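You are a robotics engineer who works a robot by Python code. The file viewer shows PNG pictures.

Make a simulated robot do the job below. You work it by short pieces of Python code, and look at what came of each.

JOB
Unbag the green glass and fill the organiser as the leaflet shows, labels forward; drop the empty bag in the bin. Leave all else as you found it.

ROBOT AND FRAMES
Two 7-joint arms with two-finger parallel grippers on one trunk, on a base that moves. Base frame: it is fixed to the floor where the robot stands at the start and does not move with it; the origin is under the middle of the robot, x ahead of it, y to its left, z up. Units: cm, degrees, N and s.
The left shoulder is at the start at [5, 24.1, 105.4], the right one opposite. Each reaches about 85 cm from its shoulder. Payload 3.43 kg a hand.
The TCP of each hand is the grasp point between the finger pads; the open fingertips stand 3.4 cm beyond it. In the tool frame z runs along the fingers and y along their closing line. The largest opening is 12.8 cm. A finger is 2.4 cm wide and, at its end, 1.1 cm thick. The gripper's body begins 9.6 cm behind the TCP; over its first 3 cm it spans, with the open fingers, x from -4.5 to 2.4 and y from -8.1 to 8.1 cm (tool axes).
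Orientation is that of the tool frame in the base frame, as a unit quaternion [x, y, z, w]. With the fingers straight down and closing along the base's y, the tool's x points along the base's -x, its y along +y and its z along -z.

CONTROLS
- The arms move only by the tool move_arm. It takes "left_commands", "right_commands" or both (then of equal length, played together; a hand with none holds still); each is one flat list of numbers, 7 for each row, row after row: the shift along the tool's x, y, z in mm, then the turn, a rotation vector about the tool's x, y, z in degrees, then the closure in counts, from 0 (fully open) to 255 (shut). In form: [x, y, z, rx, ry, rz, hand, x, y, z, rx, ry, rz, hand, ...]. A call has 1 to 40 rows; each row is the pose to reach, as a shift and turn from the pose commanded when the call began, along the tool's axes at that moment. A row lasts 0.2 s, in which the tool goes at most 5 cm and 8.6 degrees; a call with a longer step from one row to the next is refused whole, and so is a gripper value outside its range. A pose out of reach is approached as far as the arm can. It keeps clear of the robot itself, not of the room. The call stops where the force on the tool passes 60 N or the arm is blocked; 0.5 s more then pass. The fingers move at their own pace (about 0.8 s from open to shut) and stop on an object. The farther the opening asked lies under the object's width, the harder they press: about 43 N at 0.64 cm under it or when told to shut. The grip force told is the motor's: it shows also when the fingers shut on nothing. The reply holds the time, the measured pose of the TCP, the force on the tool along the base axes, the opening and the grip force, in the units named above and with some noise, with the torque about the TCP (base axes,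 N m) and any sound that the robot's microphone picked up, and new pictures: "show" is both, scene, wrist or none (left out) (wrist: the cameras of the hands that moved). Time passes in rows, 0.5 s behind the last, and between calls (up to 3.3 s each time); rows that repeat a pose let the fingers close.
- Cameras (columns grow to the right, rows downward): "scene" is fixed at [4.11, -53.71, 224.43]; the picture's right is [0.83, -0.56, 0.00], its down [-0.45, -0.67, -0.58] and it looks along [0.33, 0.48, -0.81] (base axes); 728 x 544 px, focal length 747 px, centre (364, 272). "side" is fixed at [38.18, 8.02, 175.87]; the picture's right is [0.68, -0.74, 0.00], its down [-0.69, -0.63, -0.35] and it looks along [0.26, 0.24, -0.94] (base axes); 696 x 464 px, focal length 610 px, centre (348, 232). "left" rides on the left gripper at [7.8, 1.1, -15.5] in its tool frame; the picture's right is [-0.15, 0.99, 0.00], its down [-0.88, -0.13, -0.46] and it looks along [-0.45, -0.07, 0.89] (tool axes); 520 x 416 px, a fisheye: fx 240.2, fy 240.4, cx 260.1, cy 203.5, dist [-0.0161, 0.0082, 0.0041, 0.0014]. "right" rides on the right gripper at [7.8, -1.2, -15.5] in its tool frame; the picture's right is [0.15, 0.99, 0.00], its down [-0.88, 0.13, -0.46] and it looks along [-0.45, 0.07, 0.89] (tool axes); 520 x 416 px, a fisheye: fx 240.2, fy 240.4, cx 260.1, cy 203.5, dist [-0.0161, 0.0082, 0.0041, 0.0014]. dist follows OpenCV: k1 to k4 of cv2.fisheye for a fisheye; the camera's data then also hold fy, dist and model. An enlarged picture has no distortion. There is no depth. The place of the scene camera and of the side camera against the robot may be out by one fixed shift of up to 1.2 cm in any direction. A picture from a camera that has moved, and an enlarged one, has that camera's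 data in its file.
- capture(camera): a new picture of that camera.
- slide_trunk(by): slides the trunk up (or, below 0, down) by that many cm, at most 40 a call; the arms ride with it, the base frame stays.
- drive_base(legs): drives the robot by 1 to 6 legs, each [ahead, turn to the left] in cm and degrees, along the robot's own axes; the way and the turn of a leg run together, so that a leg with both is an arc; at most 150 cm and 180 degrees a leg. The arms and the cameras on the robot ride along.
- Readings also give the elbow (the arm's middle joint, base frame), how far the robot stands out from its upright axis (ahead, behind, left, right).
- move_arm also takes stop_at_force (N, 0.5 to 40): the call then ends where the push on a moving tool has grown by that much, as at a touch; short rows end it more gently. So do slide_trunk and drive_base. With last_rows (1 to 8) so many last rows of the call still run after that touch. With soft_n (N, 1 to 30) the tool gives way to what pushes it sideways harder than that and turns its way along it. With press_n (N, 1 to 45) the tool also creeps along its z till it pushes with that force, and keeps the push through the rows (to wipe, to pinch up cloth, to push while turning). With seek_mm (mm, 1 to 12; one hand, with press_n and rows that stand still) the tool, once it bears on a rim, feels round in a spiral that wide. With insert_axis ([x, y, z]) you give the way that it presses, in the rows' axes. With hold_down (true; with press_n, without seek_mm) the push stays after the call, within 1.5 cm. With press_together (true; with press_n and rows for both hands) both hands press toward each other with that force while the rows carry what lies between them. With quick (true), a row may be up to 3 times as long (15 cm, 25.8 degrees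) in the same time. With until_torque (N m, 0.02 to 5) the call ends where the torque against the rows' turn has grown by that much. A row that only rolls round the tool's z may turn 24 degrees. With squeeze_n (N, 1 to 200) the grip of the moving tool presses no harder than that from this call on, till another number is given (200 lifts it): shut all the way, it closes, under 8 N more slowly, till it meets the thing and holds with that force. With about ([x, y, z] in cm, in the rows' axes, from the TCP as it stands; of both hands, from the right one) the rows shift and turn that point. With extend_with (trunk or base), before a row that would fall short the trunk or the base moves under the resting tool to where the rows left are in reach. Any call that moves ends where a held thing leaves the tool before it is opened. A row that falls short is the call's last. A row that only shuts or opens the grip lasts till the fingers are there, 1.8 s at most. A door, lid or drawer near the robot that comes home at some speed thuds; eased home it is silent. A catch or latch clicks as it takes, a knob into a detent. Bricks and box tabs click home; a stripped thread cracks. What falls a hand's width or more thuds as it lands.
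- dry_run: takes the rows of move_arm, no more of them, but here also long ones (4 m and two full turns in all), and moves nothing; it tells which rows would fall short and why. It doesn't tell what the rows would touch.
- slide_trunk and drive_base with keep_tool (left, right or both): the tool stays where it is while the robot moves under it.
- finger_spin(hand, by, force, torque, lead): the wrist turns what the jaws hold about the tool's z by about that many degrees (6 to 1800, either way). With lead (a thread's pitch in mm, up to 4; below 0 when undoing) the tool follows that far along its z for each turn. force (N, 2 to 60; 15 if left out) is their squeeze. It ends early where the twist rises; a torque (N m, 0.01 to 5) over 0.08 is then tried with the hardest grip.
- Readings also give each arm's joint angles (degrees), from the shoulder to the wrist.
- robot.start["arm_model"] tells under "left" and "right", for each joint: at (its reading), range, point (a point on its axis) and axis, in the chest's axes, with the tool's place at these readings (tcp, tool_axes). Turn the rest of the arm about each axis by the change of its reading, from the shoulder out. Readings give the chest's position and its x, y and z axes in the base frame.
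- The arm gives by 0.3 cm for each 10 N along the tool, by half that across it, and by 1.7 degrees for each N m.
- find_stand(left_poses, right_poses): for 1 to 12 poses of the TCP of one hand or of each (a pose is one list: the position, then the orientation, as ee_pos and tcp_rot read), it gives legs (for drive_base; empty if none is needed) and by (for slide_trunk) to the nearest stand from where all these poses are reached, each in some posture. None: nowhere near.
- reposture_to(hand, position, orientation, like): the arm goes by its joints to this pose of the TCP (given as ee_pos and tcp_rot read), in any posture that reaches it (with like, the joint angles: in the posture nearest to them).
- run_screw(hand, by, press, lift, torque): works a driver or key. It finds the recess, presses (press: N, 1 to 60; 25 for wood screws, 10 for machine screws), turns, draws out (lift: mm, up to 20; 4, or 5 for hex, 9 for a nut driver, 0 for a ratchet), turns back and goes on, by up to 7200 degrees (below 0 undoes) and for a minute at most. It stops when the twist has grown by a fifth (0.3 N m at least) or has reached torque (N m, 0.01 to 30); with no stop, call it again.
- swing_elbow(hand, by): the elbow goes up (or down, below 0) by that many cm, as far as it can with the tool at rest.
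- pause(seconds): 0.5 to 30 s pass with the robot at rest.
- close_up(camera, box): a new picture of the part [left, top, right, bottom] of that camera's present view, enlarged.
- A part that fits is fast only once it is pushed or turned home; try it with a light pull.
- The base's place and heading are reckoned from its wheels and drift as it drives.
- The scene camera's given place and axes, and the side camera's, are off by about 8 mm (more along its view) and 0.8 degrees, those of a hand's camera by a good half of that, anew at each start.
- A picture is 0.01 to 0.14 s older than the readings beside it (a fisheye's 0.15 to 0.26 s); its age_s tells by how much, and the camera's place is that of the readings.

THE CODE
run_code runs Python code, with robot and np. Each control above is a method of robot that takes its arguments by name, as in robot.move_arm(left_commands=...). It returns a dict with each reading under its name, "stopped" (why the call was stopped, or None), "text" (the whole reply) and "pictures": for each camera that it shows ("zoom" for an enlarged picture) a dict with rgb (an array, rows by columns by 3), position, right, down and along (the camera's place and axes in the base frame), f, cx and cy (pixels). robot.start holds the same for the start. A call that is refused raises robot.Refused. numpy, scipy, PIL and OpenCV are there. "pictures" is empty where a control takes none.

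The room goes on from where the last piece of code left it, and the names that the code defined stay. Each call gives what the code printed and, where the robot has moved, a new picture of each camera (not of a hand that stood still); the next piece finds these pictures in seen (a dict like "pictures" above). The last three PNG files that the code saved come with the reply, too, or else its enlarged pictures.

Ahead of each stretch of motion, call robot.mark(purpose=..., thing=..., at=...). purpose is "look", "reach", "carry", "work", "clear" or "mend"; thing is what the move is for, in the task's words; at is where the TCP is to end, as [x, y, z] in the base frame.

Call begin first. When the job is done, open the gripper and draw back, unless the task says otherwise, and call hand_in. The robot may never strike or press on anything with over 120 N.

Request:
begin()

```text
The code runs in /workdir/runs/start0.
time_s: 0.0
left_ee_pos: [38.36, 41.1, 101.44]
left_tcp_rot: [0.0, 1.0, 0.0, 0.001]
left_wrist_force: [-0.3, -0.1, -0.1]
left_moment: [0.02, -0.01, 0.0]
left_gripper_width: 12.78
left_grip_force: 0.0
left_joint angles: [-10.5, 121.6, 23.6, 99.7, 122.5, -94.5, 20.6]
left_elbow: [10.13, 50.02, 121.71]
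right_ee_pos: [43.83, 2.78, 100.1]
right_tcp_rot: [0.0, 1.0, 0.0, 0.0]
right_wrist_force: [-0.2, 0.5, 0.3]
right_moment: [-0.02, 0.01, 0.0]
right_gripper_width: 12.83
right_grip_force: 0.2
right_joint angles: [115.0, 5.1, -89.8, 75.4, -66.3, 98.3, -107.8]
right_elbow: [33.04, -24.96, 118.53]
trunk travel left (down, up): [-22.5, 17.6]
robot x, y, heading: [0.14, -0.4, 0.1]
stands out: [48.4, 28.0, 57.2, 30.5]
chest position: [-0.04, -0.03, 105.38]
chest axes: [[1.0, 0.0, 0.0], [0.0, 1.0, 0.0], [0.0, 0.0, 1.0]]
at 0 s; pictures: scene, right, left, side
```

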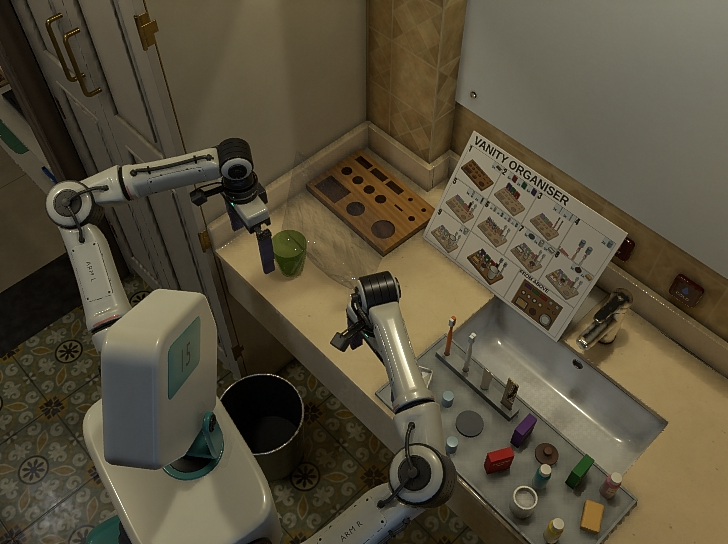

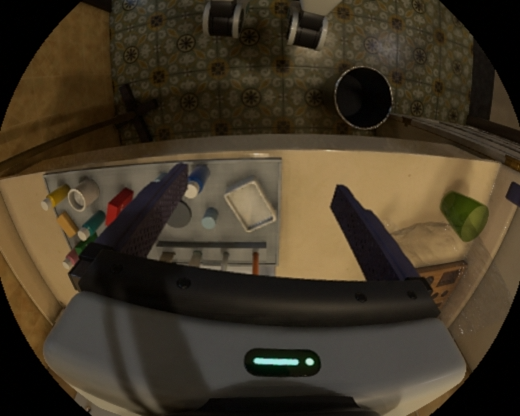

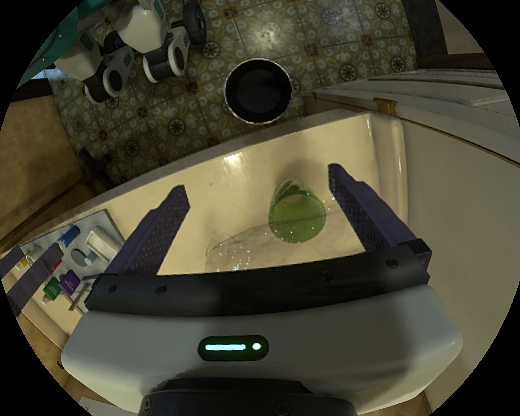

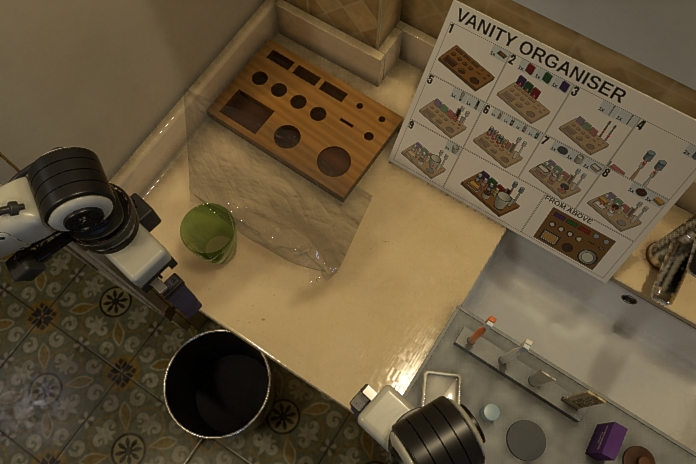

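```python
from PIL import Image
import cv2
print(robot.start.keys())
print(robot.start['arm_model'])
def save(p,name):
    Image.fromarray(p['rgb'] if isinstance(p,dict) else p).save(name)
def zoom(cam,box,name=None):
    r=robot.close_up(camera=cam,box=box)
    p=r['pictures']['zoom']
    if name: save(p,name)
    return p
z1=zoom('side',[385,0,696,290],'a.png')
print({k:v for k,v in z1.items() if k!='rgb'}, z1['rgb'].shape)
z2=zoom('side',[160,20,420,310],'b.png')
z3=zoom('scene',[370,300,650,544],'c.png')
```

```text
dict_keys(['stopped', 'text', 'time_s', 'left_ee_pos', 'left_tcp_rot', 'left_wrist_force', 'left_moment', 'left_gripper_width', 'left_grip_force', 'left_joint angles', 'left_elbow', 'right_ee_pos', 'right_tcp_rot', 'right_wrist_force', 'right_moment', 'right_gripper_width', 'right_grip_force', 'right_joint angles', 'right_elbow', 'trunk travel left (down, up)', 'robot x, y, heading', 'stands out', 'chest position', 'chest axes', 'pictures', 'arm_model'])
{'left': {'at': [-10.5, 121.56, 23.56, 99.73, 122.49, -94.5, 20.57], 'range': [[-66.0, 170.0], [-23.0, 147.0], [-147.0, 147.0], [2.0, 144.0], [-164.0, 164.0], [-115.0, 115.0], [-172.0, 172.0]], 'point': [[5.0, 17.67, 0.0], [5.0, 24.11, 0.0], [5.89, 32.04, 4.79], [9.88, 50.11, 16.29], [19.36, 48.36, 18.11], [38.4, 41.22, 19.72], [38.4, 41.22, 14.22]], 'axis': [[0.0, -1.0, 0.0], [0.9833, 0.0, -0.1822], [-0.0954, -0.8521, -0.5146], [0.2508, 0.4797, -0.8408], [-0.9334, 0.3502, -0.0786], [-0.3513, -0.9363, 0.0], [-0.0002, 0.0, 1.0]], 'slides': [False, False, False, False, False, False, False], 'tcp': [38.4, 41.22, -3.88], 'tool_axes': [[-1.0, -0.0001, -0.0002], [-0.0001, 1.0, 0.0], [0.0002, 0.0, -1.0]]}, 'right': {'at': [115.04, 5.11, -89.78, 75.44, -66.3, 98.35, -107.84], 'range': [[-66.0, 170.0], [-23.0, 147.0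], [-147.0, 147.0], [2.0, 144.0], [-164.0, 164.0], [-115.0, 115.0], [-172.0, 172.0]], 'point': [[5.0, -17.68, 0.0], [5.0, -24.12, 0.0], [13.39, -24.94, 3.92], [33.13, -24.89, 13.15], [37.75, -16.52, 15.35], [43.94, 2.69, 18.33], [43.94, 2.69, 12.83]], 'axis': [[0.0, -1.0, 0.0], [0.4233, 0.0, -0.906], [0.9024, -0.0891, 0.4216], [-0.4236, -0.0039, 0.9058], [0.3033, 0.9416, 0.1459], [-0.9518, 0.3066, 0.0], [0.0002, 0.0007, -1.0]], 'slides': [False, False, False, False, False, False, False], 'tcp': [43.94, 2.71, -5.27], 'tool_axes': [[-1.0, 0.0003, -0.0002], [0.0003, 1.0, 0.0007], [0.0002, 0.0007, -1.0]]}}
{'position': array([ 38.18,   8.02, 175.87]), 'right': array([ 0.6753, -0.7375,  0.    ]), 'down': array([-0.6914, -0.6331, -0.3482]), 'along': array([ 0.2568,  0.2351, -0.9374]), 'f': 976.6, 'cx': 139.2, 'cy': 371.2, 'age_s': 0.104} (464, 696, 3)
at 0 s; pictures: a.png, b.png, c.png
```

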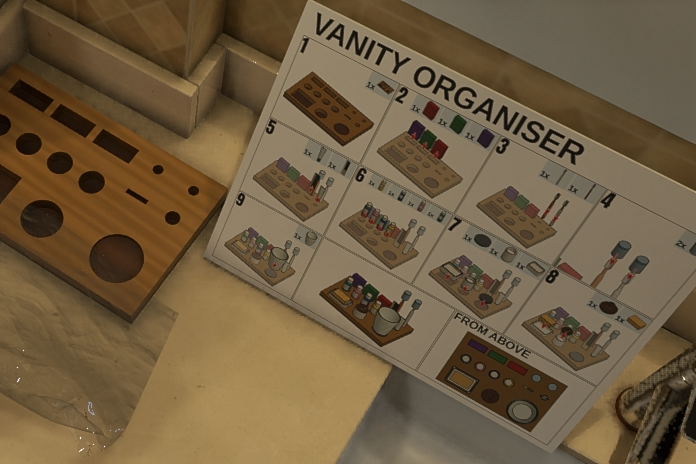

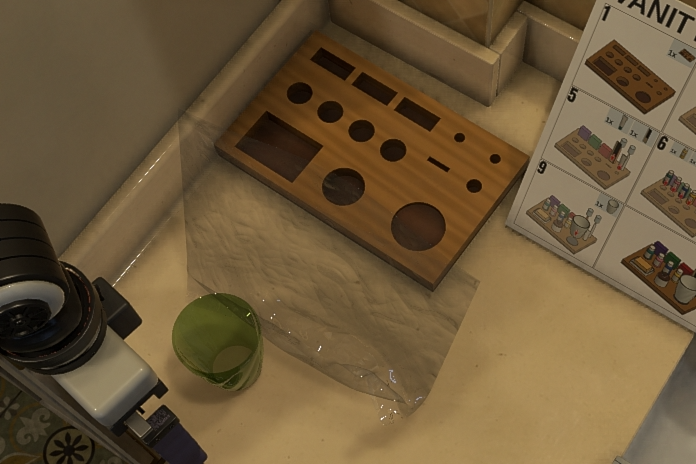

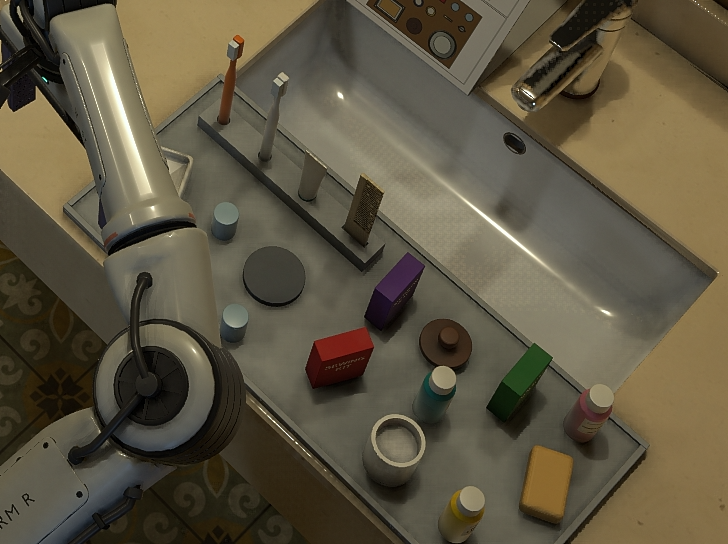

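```python
z=zoom('side',[420,10,560,110],'a.png')
z=zoom('side',[535,55,696,175],'b.png')
z=zoom('side',[390,70,540,190],'c.png')
```

```text
at 0 s; pictures: a.png, b.png, c.png
```

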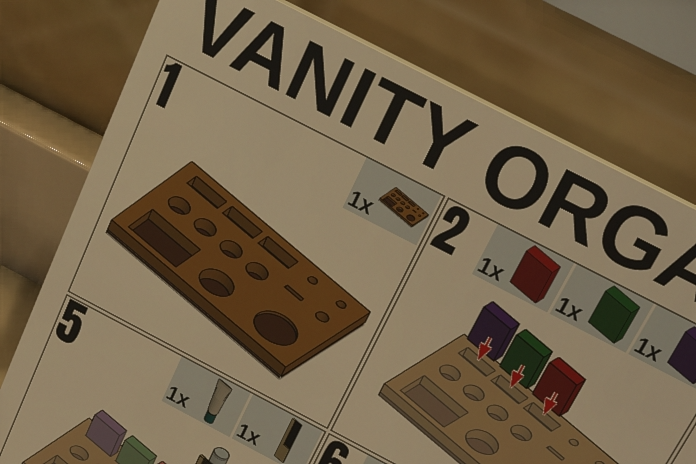

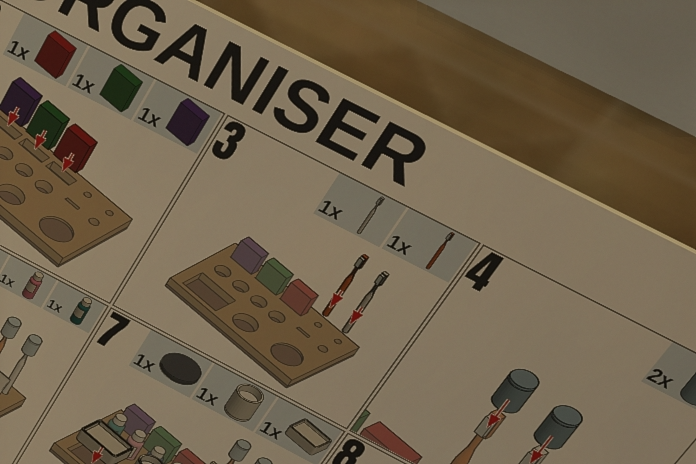

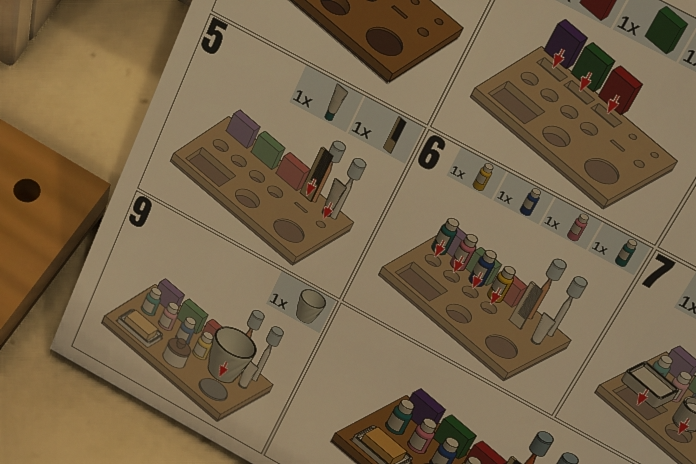

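```python
z=zoom('side',[515,125,665,240],'a.png')
z=zoom('side',[515,190,635,280],'b.png')
z=zoom('side',[440,155,550,235],'c.png')
```

```text
at 0 s; pictures: a.png, b.png, c.png
```

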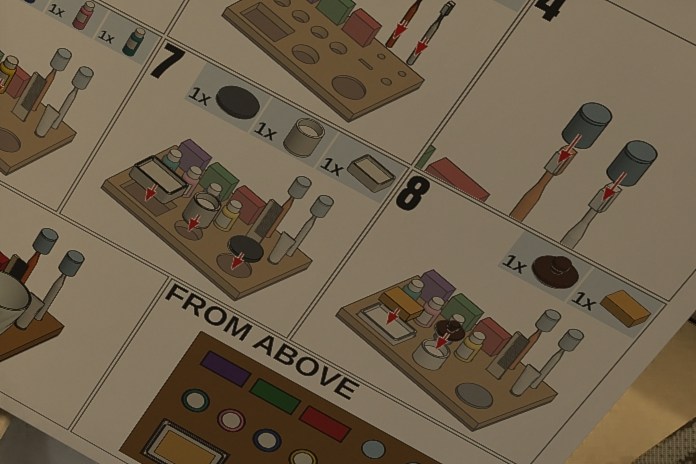

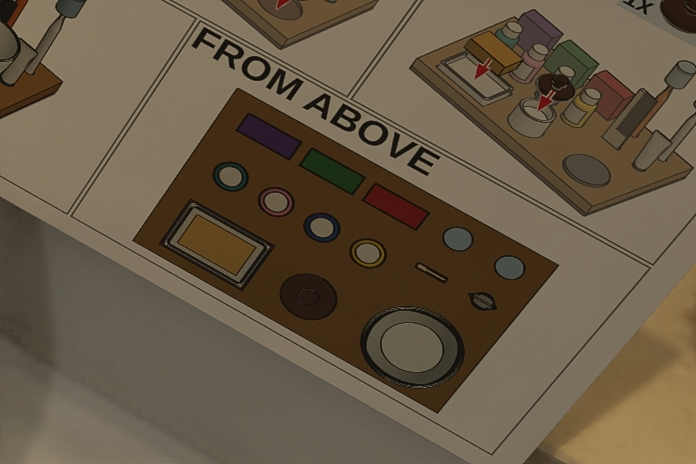

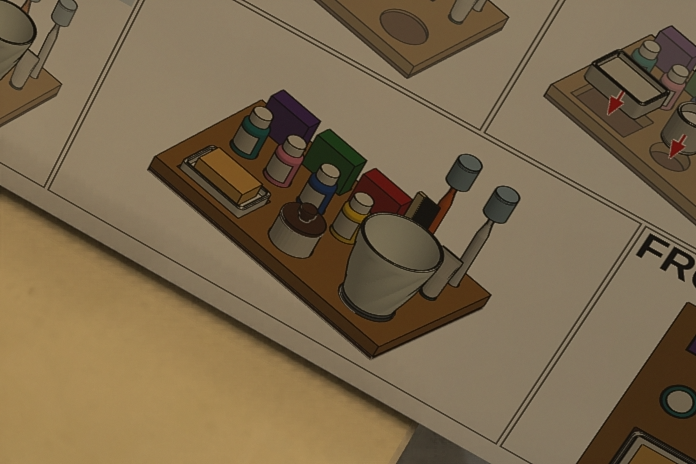

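```python
z=zoom('scene',[220,130,420,310],'a.png')
z=zoom('side',[150,170,290,300],'b.png')
z=zoom('left',[190,150,370,290],'c.png')
```

```text
at 0 s; pictures: a.png, b.png, c.png
```

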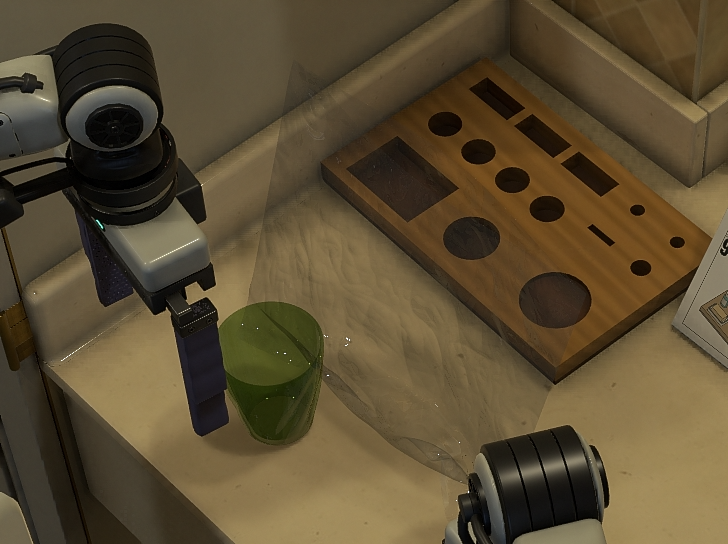

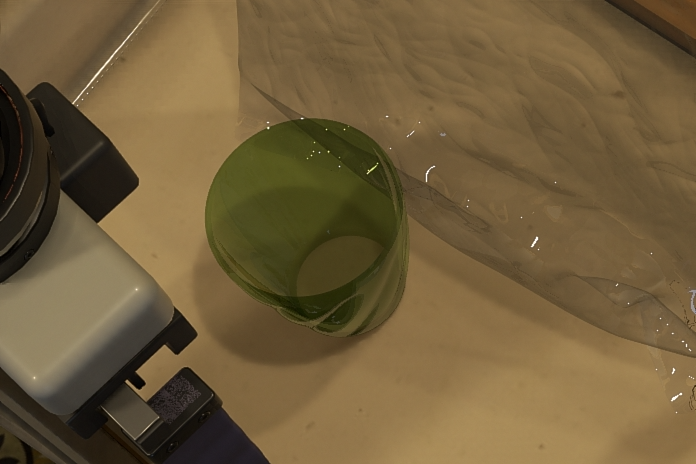

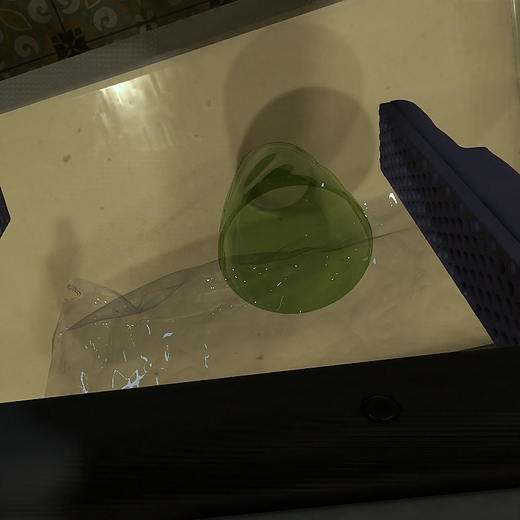

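```python
from scipy.spatial.transform import Rotation as Rot
def ray(p,u,v):
    if 'dist' in p and p.get('model','')!='' and p.get('dist') is not None:
        K=np.array([[p['f'],0,p['cx']],[0,p.get('fy',p['f']),p['cy']],[0,0,1.]])
        xy=cv2.fisheye.undistortPoints(np.array([[[u,v]]],float),K,np.array(p['dist'],float))[0,0]
    else:
        xy=np.array([(u-p['cx'])/p['f'],(v-p['cy'])/p['f']])
    d=np.array(p['along'])+xy[0]*np.array(p['right'])+xy[1]*np.array(p['down'])
    return np.array(p['position'],float),d/np.linalg.norm(d)
def atz(p,u,v,z):
    o,d=ray(p,u,v); return o+d*(z-o[2])/d[2]
def tri(*obs):
    A=np.zeros((3,3));b=np.zeros(3);rs=[]
    for p,u,v in obs:
        o,d=ray(p,u,v);M=np.eye(3)-np.outer(d,d);A+=M;b+=M@o;rs.append((o,M))
    x=np.linalg.solve(A,b)
    return x.round(2),[round(float(np.linalg.norm(M@(x-o))),2) for o,M in rs]
def proj(p,X):
    X=np.array(X,float)-np.array(p['position'])
    c=np.array([X@np.array(p['right']),X@np.array(p['down']),X@np.array(p['along'])])
    if p.get('dist') is not None:
        K=np.array([[p['f'],0,p['cx']],[0,p.get('fy',p['f']),p['cy']],[0,0,1.]])
        return cv2.fisheye.projectPoints(c.reshape(1,1,3),np.zeros(3),np.zeros(3),K,np.array(p['dist'],float))[0][0,0]
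    return np.array([p['cx']+p['f']*c[0]/c[2],p['cy']+p['f']*c[1]/c[2]])
S0=robot.start['pictures']
for k in S0: print(k,{a:b for a,b in S0[k].items() if a!='rgb'})
def enh(p,name,gain=2.0,sig=25):
    im=p['rgb'].astype(np.float32)
    bl=cv2.GaussianBlur(im,(0,0),sig)
    out=np.clip((im-bl)*gain+bl*1.2+10,0,255).astype(np.uint8)
    Image.fromarray(out).save(name)
A1=zoom('scene',[240,130,400,310]); enh(A1,'a.png',3)
B1=zoom('side',[160,70,400,310]); enh(B1,'b.png',3)
C1=zoom('right',[360,170,520,310]); enh(C1,'c.png',3)
```

```text
scene {'position': array([  4.11, -53.71, 224.43]), 'right': array([ 0.8281, -0.5605,  0.    ]), 'down': array([-0.4546, -0.6717, -0.585 ]), 'along': array([ 0.3279,  0.4844, -0.8111]), 'f': 747.3, 'cx': 364.0, 'cy': 272.0, 'age_s': 0.092}
right {'position': array([ 36.16,   1.61, 115.56]), 'right': array([-1.453e-01,  9.894e-01, -5.000e-04]), 'down': array([0.8801, 0.1294, 0.4569]), 'along': array([ 0.4521,  0.066 , -0.8895]), 'f': 240.2, 'cx': 260.1, 'cy': 203.5, 'fy': 240.4, 'dist': array([-0.0161,  0.0082,  0.0041,  0.0014]), 'model': 'fisheye', 'age_s': 0.174}
left {'position': array([ 30.57,  42.34, 116.98]), 'right': array([0.1472, 0.9891, 0.0012]), 'down': array([ 0.8805, -0.1317,  0.4555]), 'along': array([ 0.4507, -0.066 , -0.8902]), 'f': 240.2, 'cx': 260.1, 'cy': 203.5, 'fy': 240.4, 'dist': array([-0.0161,  0.0082,  0.0041,  0.0014]), 'model': 'fisheye', 'age_s': 0.188}
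side {'position': array([ 38.18,   8.02, 175.87]), 'right': array([ 0.6753, -0.7375,  0.    ]), 'down': array([-0.6914, -0.6331, -0.3482]), 'along': array([ 0.2568,  0.2351, -0.9374]), 'f': 610.4, 'cx': 348.0, 'cy': 232.0, 'age_s': 0.104}
at 0 s; pictures: a.png, b.png, c.png
```

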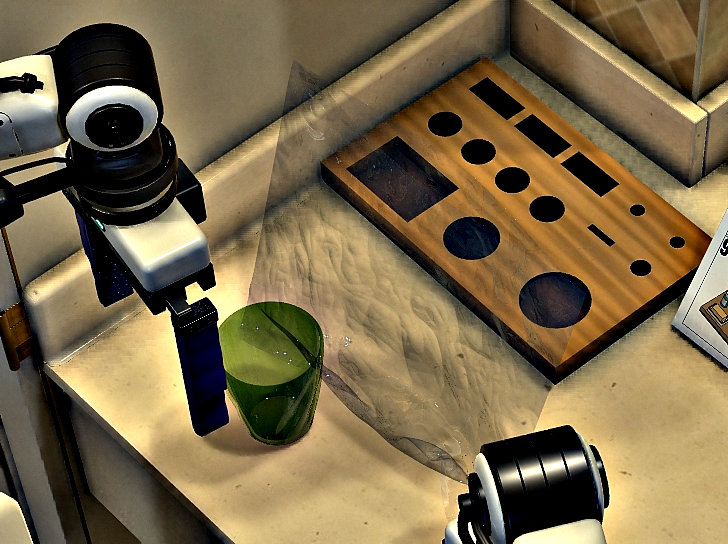

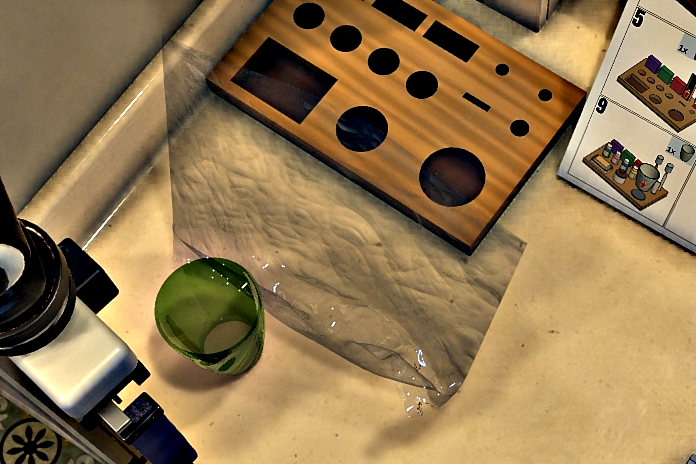

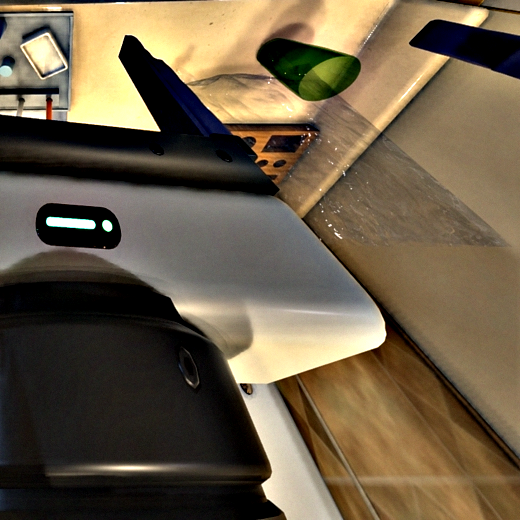

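```python
print('bag c1',tri((A1,297,62),(B1,162,31),(C1,512,243)), tri((A1,297,62),(B1,162,31)))
print('bag c2',tri((A1,570,335),(B1,527,243)))
print('org FR top',tri((A1,556,368),(B1,471,249)))
print('org FL top',tri((A1,321,162),(B1,207,78)))
print('glass rim',tri((A1,271,343),(B1,208,307),(C1,330,75)))
print('glass bot',tri((A1,280,420),(B1,229,347)))
print('big hole',tri((A1,555,299),(B1,452,177)))
print('mid hole',tri((A1,471,237),(B1,362,129)))
print('tb1',tri((A1,637,210),(B1,502,69)))
print('tb2',tri((A1,677,241),(B1,545,94)))
z=zoom('scene',[270,215,340,285]); enh(z,'a.png',2)
z=zoom('side',[170,190,260,280]); enh(z,'b.png',2)
z=zoom('right',[430,180,500,250]); enh(z,'c.png',2)
```

```text
bag c1 (array([ 58.86,  56.4 , 103.55]), [1.51, 1.05, 0.55]) (array([ 60.34,  58.94, 100.15]), [1.21, 1.21])
bag c2 (array([68.48, 30.98, 89.57]), [0.31, 0.31])
org FR top (array([70.51, 37.45, 76.36]), [1.0, 1.0])
org FL top (array([66.17, 67.63, 77.25]), [1.16, 1.16])
glass rim (array([48.56, 45.61, 87.66]), [1.52, 0.96, 0.66])
glass bot (array([49.07, 46.53, 75.98]), [1.32, 1.32])
big hole (array([75.14, 44.18, 75.26]), [1.01, 1.01])
mid hole (array([72.94, 53.85, 75.58]), [1.06, 1.06])
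tb1 (array([88.25, 49.81, 72.83]), [0.87, 0.87])
tb2 (array([88.72, 44.52, 73.4 ]), [0.85, 0.85])
at 0 s; pictures: a.png, b.png, c.png
```

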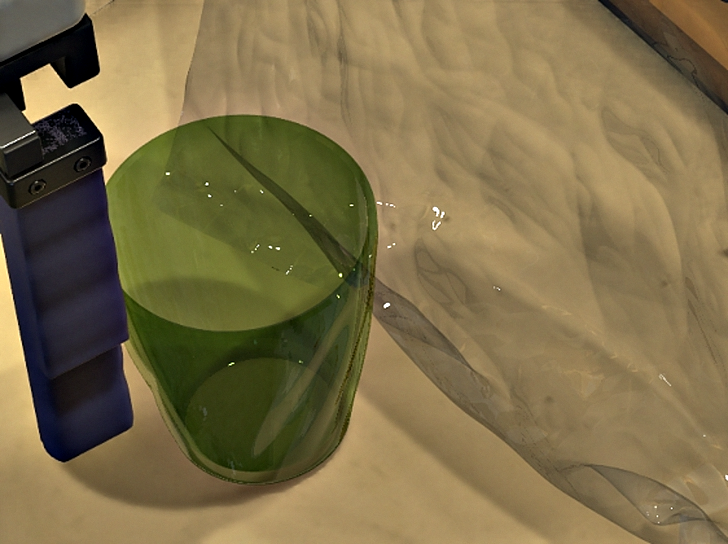

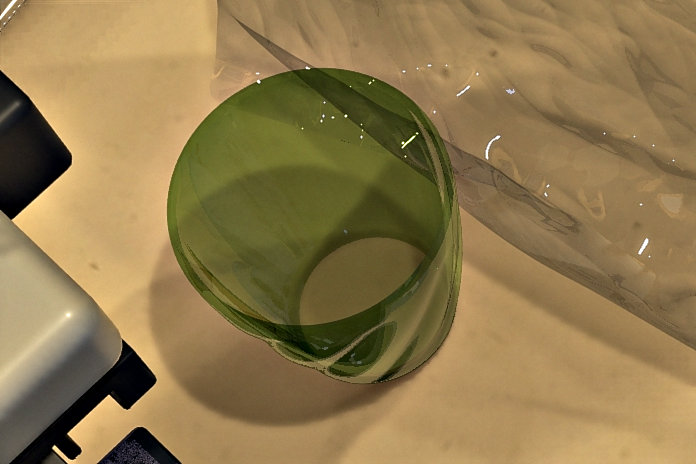

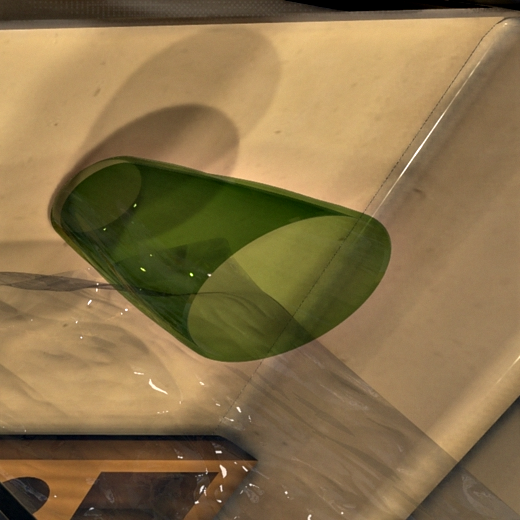

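```python
L1=zoom('left',[190,160,360,290]); enh(L1,'a.png',3,15)
S2=zoom('side',[270,200,380,300]); enh(S2,'b.png',3,15)
R2=zoom('right',[370,190,510,300]); enh(R2,'c.png',3,15)
```

```text
at 0 s; pictures: a.png, b.png, c.png
```

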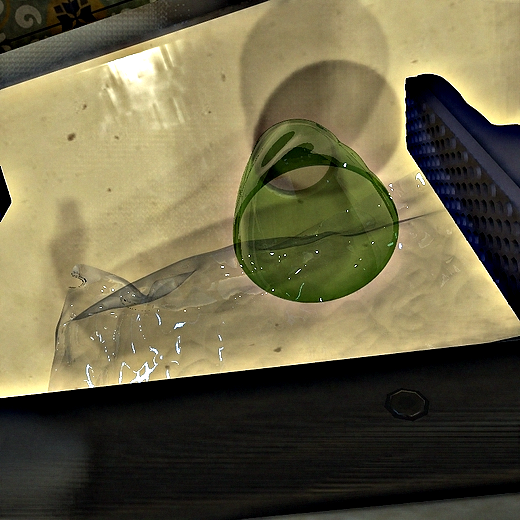

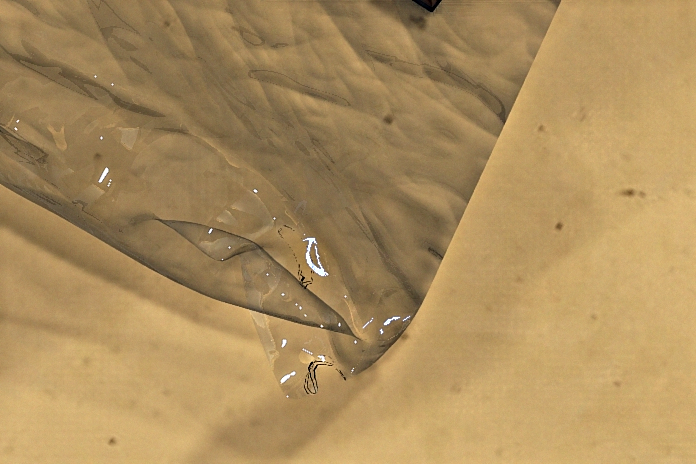

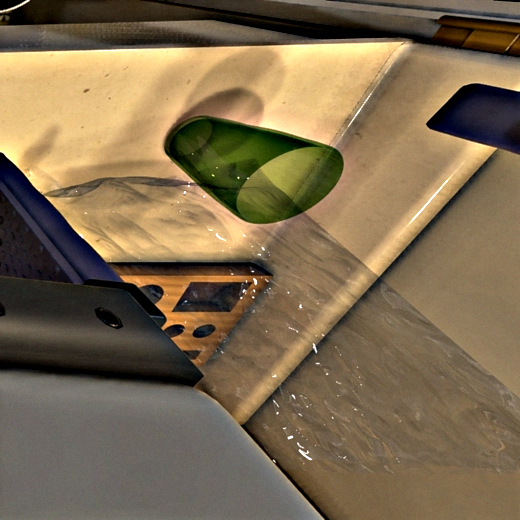

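```python
print('fold tip R',tri((L1,72,320),(S2,362,340)),tri((L1,72,320),(S2,362,340),(R2,45,193)))
print('corner R',tri((L1,78,264),(S2,288,398)))
SG=zoom('side',[170,190,260,280]); CG=zoom('scene',[270,215,340,285]); RG=zoom('right',[430,180,500,250])
print('fold tip L',tri((SG,232,15),(CG,205,125)),tri((SG,232,15),(CG,205,125),(L1,442,210)),tri((SG,232,15),(RG,295,335),(L1,442,210)))
print('glass rim',tri((SG,311,196),(L1,318,233)),tri((SG,311,196),(L1,318,233),(RG,290,287)),tri((L1,318,233),(RG,290,287)))
print('glass bot',tri((L1,297,158),(RG,100,197)))
z=zoom('scene',[260,130,400,300]); enh(z,'a.png',4,8)
z=zoom('side',[170,70,280,200]); enh(z,'b.png',4,8)
z=zoom('side',[290,150,400,300]); enh(z,'c.png',4,8)
```

```text
fold tip R (array([56.63, 29.26, 81.65]), [0.02, 0.02]) (array([56.18, 29.42, 82.15]), [0.09, 0.44, 0.47])
corner R (array([53.64, 30.1 , 79.71]), [0.06, 0.06])
fold tip L (array([53.01, 56.7 , 77.78]), [1.38, 1.38]) (array([52.07, 54.04, 81.56]), [1.7, 1.26, 0.55]) (array([51.33, 53.36, 84.52]), [0.89, 1.18, 1.21])
glass rim (array([47.78, 45.4 , 89.53]), [0.37, 0.37]) (array([48.19, 45.62, 88.35]), [0.6, 0.4, 0.27]) (array([48.21, 45.22, 88.31]), [0.03, 0.03])
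glass bot (array([48.45, 45.28, 78.64]), [0.06, 0.06])
at 0 s; pictures: a.png, b.png, c.png
```

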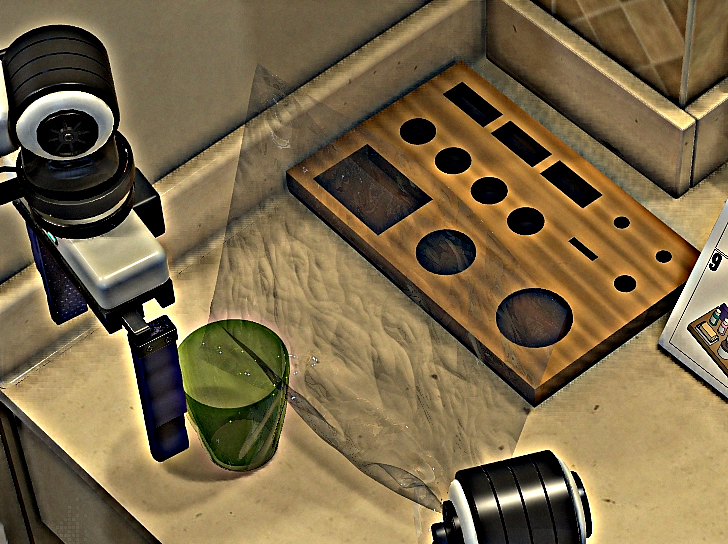

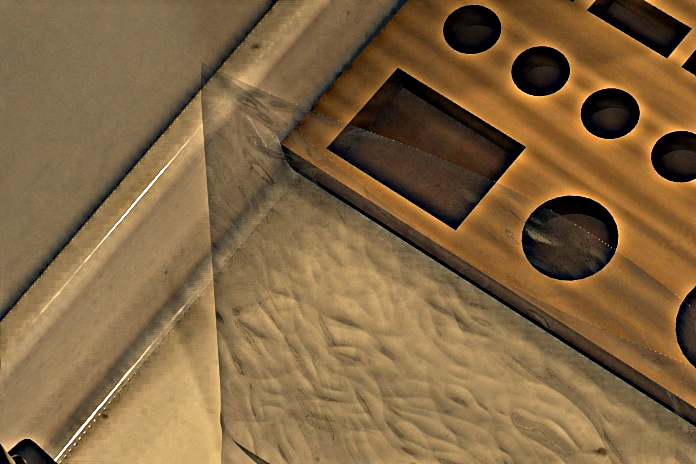

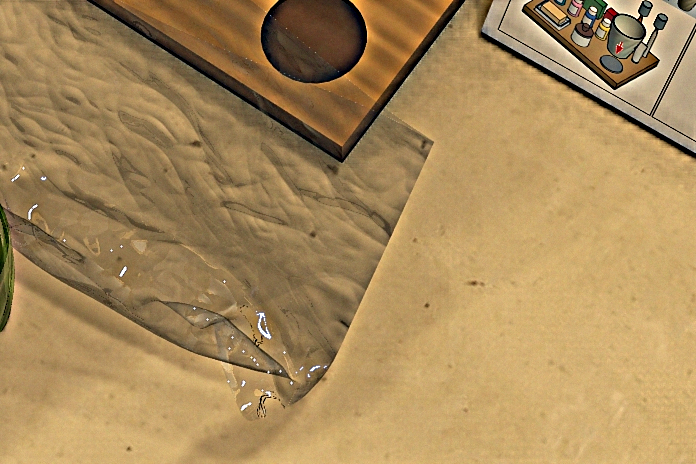

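```python
T1=zoom('right',[130,150,290,290]); enh(T1,'a.png',1.5)
T2=zoom('right',[30,160,160,290]); enh(T2,'b.png',1.5)
T3=zoom('left',[0,200,130,330]); enh(T3,'c.png',1.5)
```

```text
at 0 s; pictures: a.png, b.png, c.png
```

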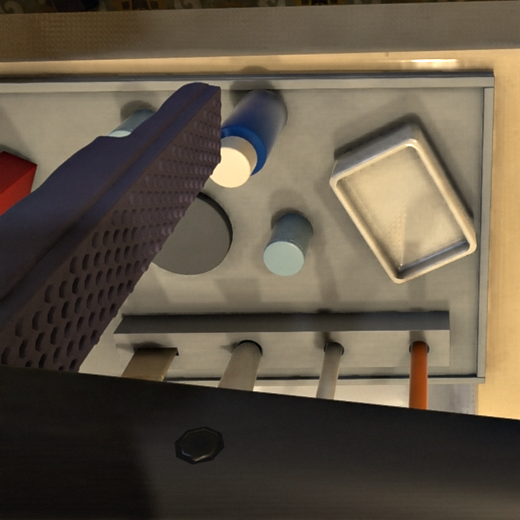

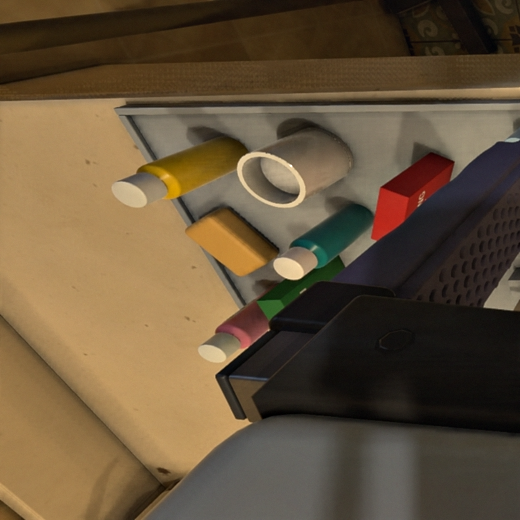

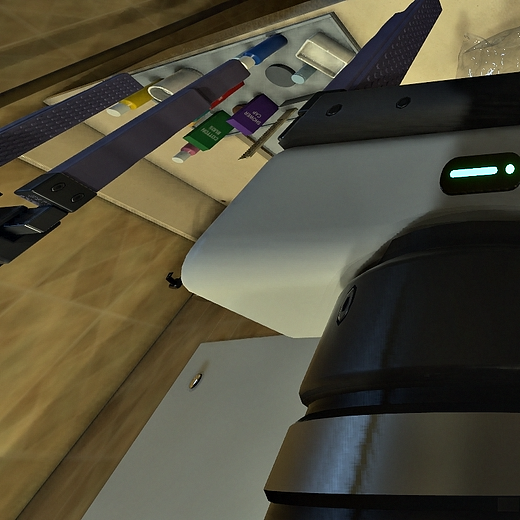

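```python
T4=zoom('side',[400,300,560,464]); enh(T4,'a.png',1.5)
T5=zoom('side',[520,340,696,464]); enh(T5,'b.png',1.5)
T6=zoom('scene',[470,400,640,544]); enh(T6,'c.png',1.5)
```

```text
at 0 s; pictures: a.png, b.png, c.png
```

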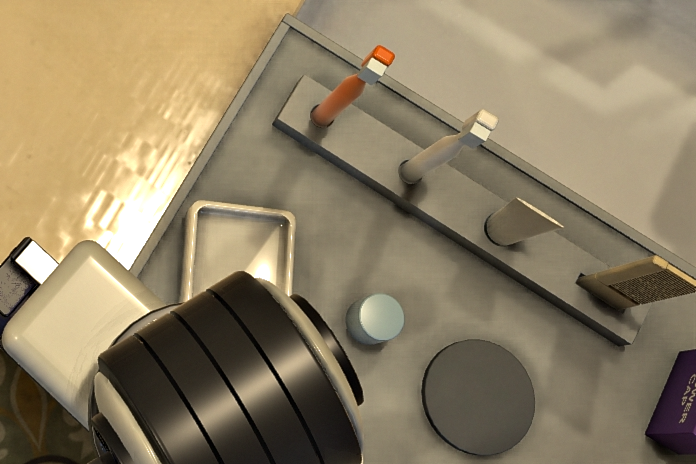

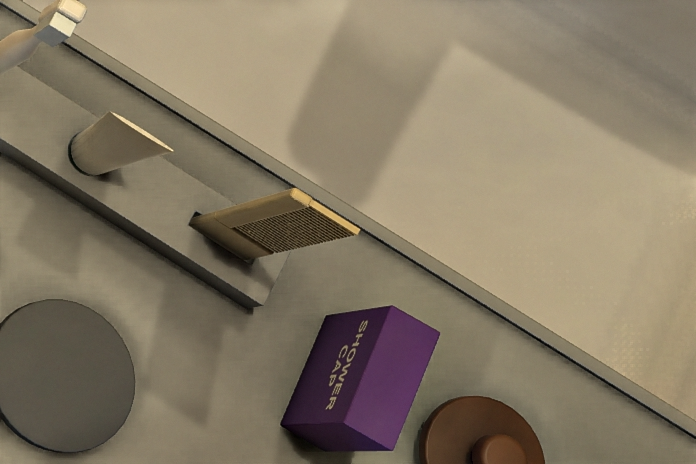

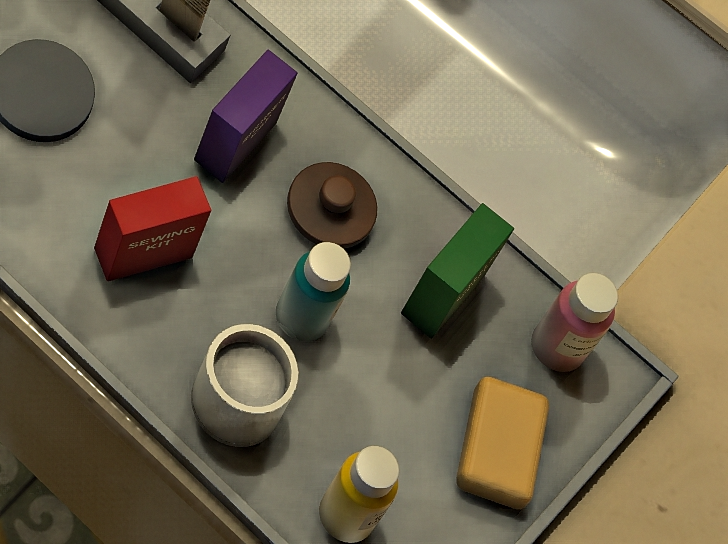

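```python
O1=zoom('side',[200,30,410,210]); enh(O1,'a.png',1.5)
O2=zoom('scene',[300,140,445,260]); enh(O2,'b.png',1.5)
O3=zoom('scene',[370,305,540,460]); enh(O3,'c.png',1.5)
```

```text
at 0 s; pictures: a.png, b.png, c.png
```

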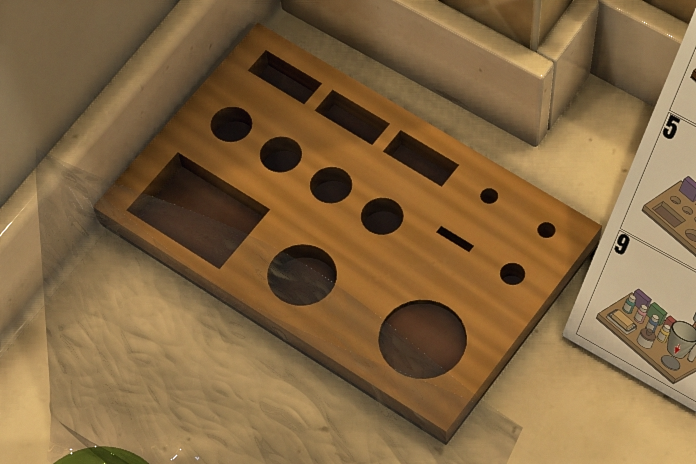

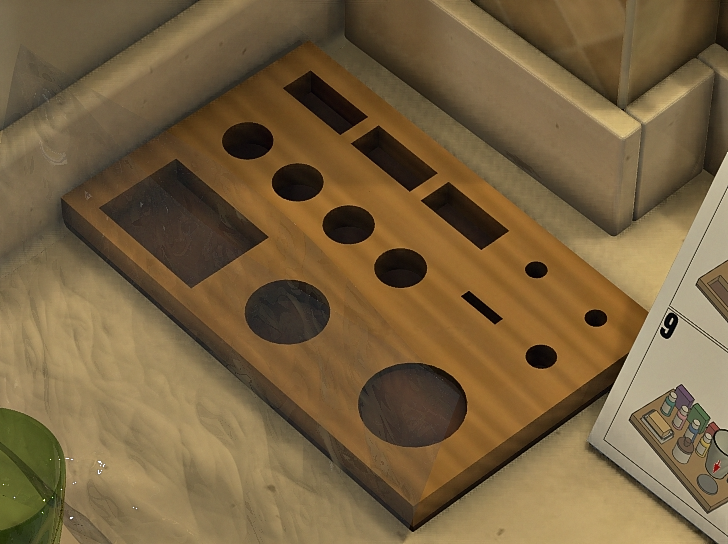

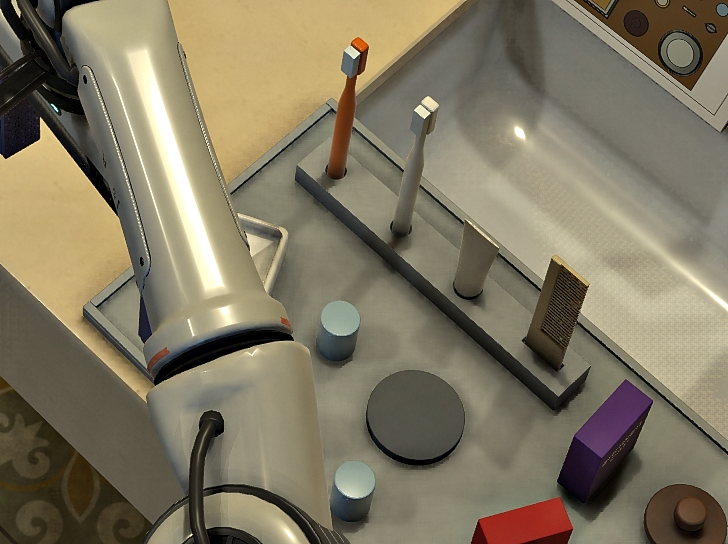

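```python
from scipy.optimize import least_squares
def tag(p,cam): p['cam']=cam; return p
for p in (A1,CG,T6,O2,O3): tag(p,'scene')
for p in (B1,SG,S2,T4,T5,O1): tag(p,'side')
for p in (C1,R2,RG,T1,T2): tag(p,'right')
for p in (L1,T3): tag(p,'left')
for k in S0: tag(S0[k],k)
CAL={c:np.zeros(6) for c in ('scene','side','left','right')}
def cor(p,cal=None):
    cal=CAL if cal is None else cal
    c=cal[p['cam']]
    R=np.array([p['right'],p['down'],p['along']],float).T
    U,_,Vt=np.linalg.svd(R);R=U@Vt
    q=dict(p); q['position']=np.array(p['position'])+R@c[:3]
    R2_=R@Rot.from_rotvec(np.radians(c[3:])).as_matrix()
    q['right'],q['down'],q['along']=R2_.T
    return q
OBS={}
def ob(name,*o): OBS.setdefault(name,[]).extend(o)
ob('o_b1',(O1,231,124),(O2,247.5,140.5)); ob('o_b2',(O1,280.5,154),(O2,297.5,182)); ob('o_b3',(O1,331,185),(O2,348.5,224.5)); ob('o_b4',(O1,382,216),(O2,400.5,268))
ob('o_t1',(O1,489,195.5),(O2,536,269.5)); ob('o_t2',(O1,546,230),(O2,595.5,318)); ob('o_tube',(O1,512,273.5),(O2,541,356))
ob('o_jar',(O1,302,274.5),(O2,287.5,311.5)); ob('o_glass',(O1,422.5,339),(O2,412.5,405))
ob('o_dFL',(O1,127,209),(O2,99,207)); ob('o_dBL',(O1,179,152),(O2,177,159)); ob('o_dBR',(O1,270,209.5),(O2,268,237)); ob('o_dFR',(O1,219.5,268),(O2,191,288))
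ob('o_FL',(O1,94,208),(O2,61,198),(R2,273,276)); ob('o_FR',(O1,447,433),(O2,414,507))
ob('o_p1FL',(O1,248.5,69.5),(O2,283,88)); ob('o_p1BL',(O1,266.5,50),(O2,310.5,71)); ob('o_p3BR',(O1,459.5,165),(O2,509.5,229.5)); ob('o_p3FR',(O1,442.5,185.5),(O2,482,249))
ob('tr_BL',(T4,287,14),(O3,332,98),(T1,486,383)); ob('tr_FL',(O3,82,306),(T1,494,75),(T3,333,13))
ob('cap1',(T4,380,316),(O3,340,317),(T1,283,257))
ob('rack_FL',(T4,273,121),(O3,297,166),(T1,450,330)); ob('rack_FR',(T4,629,341),(O3,560,398),(T1,113,334))
ob('h_or',(T4,321,116),(O3,337,172),(T1,420,347)); ob('h_wh',(T4,410,172),(O3,401,228),(T1,334,348))
ob('yel',(T2,129,193),(T6,376,467)); ob('teal',(T2,289,268),(T6,328,263)); ob('pink',(T2,213,353),(T6,596,294))
ob('jar',(T2,271,179),(T6,251,368))
ob('grim',(SG,311,196),(L1,318,233),(RG,290,287))
ob('foldR',(L1,72,320),(S2,362,340))
ob('purp_tFL',(T5,350,428)) 
def rayres(p,u,v,X):
    o,d=ray(p,u,v); w=X-o; n=np.linalg.norm(w); return (w/n-d)
def camdir(p,u,v):
    if p.get('dist') is not None:
        K=np.array([[p['f'],0,p['cx']],[0,p.get('fy',p['f']),p['cy']],[0,0,1.]])
        return cv2.fisheye.undistortPoints(np.array([[[u,v]]],float),K,np.array(p['dist'],float))[0,0]
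    return np.array([(u-p['cx'])/p['f'],(v-p['cy'])/p['f']])
PLANES={'org':lambda n:n.startswith('o_'),'rack':lambda n:n.startswith('rack_') or n.startswith('h_'),'tray':lambda n:n.startswith('tr_'),'bt':lambda n:n in('yel','teal','pink','blue')}
def BA(verbose=True,sigpx=2.0):
    names=[n for n in OBS if len(OBS[n])>=2]
    cams=list(CAL)
    X0=np.array([tri(*[(cor(p),u,v) for p,u,v in OBS[n]])[0] for n in names])
    rec=[]
    for i,n in enumerate(names):
        for p,u,v in OBS[n]:
            R=np.array([p['right'],p['down'],p['along']],float).T; U,_,Vt=np.linalg.svd(R);R=U@Vt
            xy=camdir(p,u,v); d=np.array([xy[0],xy[1],1.]); d/=np.linalg.norm(d)
            sg=np.hypot(sigpx*p.get('w',1)*d[2]**1.5/p['f'],0.0008 if p['cam'] in('left','right') else 0.0001)
            rec.append((i,cams.index(p['cam']),np.array(p['position'],float),R,d,sg))
    ii=np.array([r[0] for r in rec]);ci=np.array([r[1] for r in rec]);P=np.array([r[2] for r in rec]);Rs=np.array([r[3] for r in rec]);D=np.array([r[4] for r in rec]);SG_=np.array([r[5] for r in rec])
    groups=[[i for i,n in enumerate(names) if f(n)] for f in PLANES.values()]
    sp=np.array([[0.9]*3+[0.6]*3 if c in('scene','side') else [0.3]*3+[0.3]*3 for c in cams])
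    def f(x):
        C=x[:24].reshape(4,6);X=x[24:].reshape(-1,3)
        dR=Rot.from_rotvec(np.radians(C[:,3:])).as_matrix()
        w=np.einsum('nji,nj->ni',Rs,X[ii]-P)-C[ci,:3]
        w=np.einsum('nji,nj->ni',dR[ci],w); w/=np.linalg.norm(w,axis=1)[:,None]
        r=[((w-D)/SG_[:,None]).ravel(),(C/sp).ravel()]
        for g in groups:
            if len(g)>1: r.append((X[g,2]-X[g,2].mean())/0.03)
        return np.concatenate(r)
    x0=np.concatenate([np.concatenate([CAL[c] for c in cams]),X0.ravel()])
    s=least_squares(f,x0,loss='soft_l1',f_scale=2.0)
    for k,c in enumerate(cams): CAL[c]=s.x[6*k:6*k+6].copy()
    X=s.x[24:].reshape(-1,3); res=np.linalg.norm(f(s.x)[:3*len(rec)].reshape(-1,3),axis=1)
    global PT
    PT={n:X[i] for i,n in enumerate(names)}
    if verbose:
        for c in cams: print(c,CAL[c].round(2))
        for i,n in enumerate(names): print(n,X[i].round(2),res[ii==i].round(1))
    return PT
PT=BA()
```

```text
scene [-0.32 -0.09  0.33  0.12 -0.3  -0.37]
side [-0.06  0.43  0.1   0.14  0.6  -0.41]
left [ 0.11 -0.03 -0.29  0.06 -0.11  0.04]
right [-0.18  0.05  0.24  0.12 -0.03  0.11]
o_b1 [76.09 63.47 80.27] [0.2 0.2]
o_b2 [76.72 59.13 80.27] [0.2 0.2]
o_b3 [77.34 54.76 80.27] [0.1 0.1]
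o_b4 [77.96 50.41 80.27] [0.1 0.1]
o_t1 [84.27 46.07 80.27] [0.1 0.1]
o_t2 [84.93 41.31 80.27] [0. 0.]
o_tube [80.77 40.75 80.27] [0.1 0.1]
o_jar [70.87 51.23 80.27] [0.1 0.1]
o_glass [72.88 41.81 80.27] [0.1 0. ]
o_dFL [66.21 63.78 80.27] [0.1 0.1]
o_dBL [71.92 64.49 80.27] [0. 0.]
o_dBR [73.   56.49 80.27] [0.1 0.1]
o_dFR [67.33 55.71 80.27] [0.2 0.2]
o_FL [64.77 65.54 80.27] [0.4 0.4 1.1]
o_FR [68.95 35.93 80.27] [0.3 0.3]
o_p1FL [80.17 65.87 80.27] [0.2 0.2]
o_p1BL [82.27 66.13 80.27] [0.1 0.1]
o_p3BR [84.74 49.32 80.27] [0.3 0.3]
o_p3FR [82.62 49.02 80.27] [0.1 0.1]
tr_BL [68.18  9.83 79.03] [0.6 0.1 0.7]
tr_FL [46.43  6.46 79.02] [0.2 0.4 0.9]
cap1 [57.9  -4.02 82.22] [0.4 0.4 0.6]
rack_FL [62.58  6.46 80.64] [1.2 0.6 1.3]
rack_FR [ 66.2  -14.78  80.64] [0.6 0.6 0.3]
h_or [64.46  4.72 80.64] [0.1 0.4 0.5]
h_wh [65.35 -0.73 80.64] [0.5 0.4 0.2]
yel [ 57.26 -37.23  86.53] [0.4 0.3]
teal [ 62.26 -28.18  86.52] [0.5 0.4]
pink [ 72.35 -36.86  86.52] [0.3 0.1]
jar [ 56.32 -29.75  84.1 ] [0.4 0.3]
grim [48.56 45.45 87.83] [0.8 0.9 0.6]
foldR [57.45 28.66 80.33] [1.  0.5]
at 0 s; pictures: none, as the robot has not moved
```

```python
def Z(cam,box,name=None,g=1.5,sig=25):
    p=zoom(cam,box); p['cam']=cam
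    if name: enh(p,name,g,sig)
    return p
def T(*o): return tri(*[(cor(p),u,v) for p,u,v in o])
def AZ(p,u,v,z): return atz(cor(p),u,v,z).round(2)
def PR(p,X): return proj(cor(p),X)
Q1=Z('scene',[280,135,360,215],'a.png',5,10)
Q2=Z('scene',[325,200,405,300],'b.png',5,10)
Q3=Z('side',[175,80,385,220],'c.png',5,10)
```

```text
at 0 s; pictures: a.png, b.png, c.png
```

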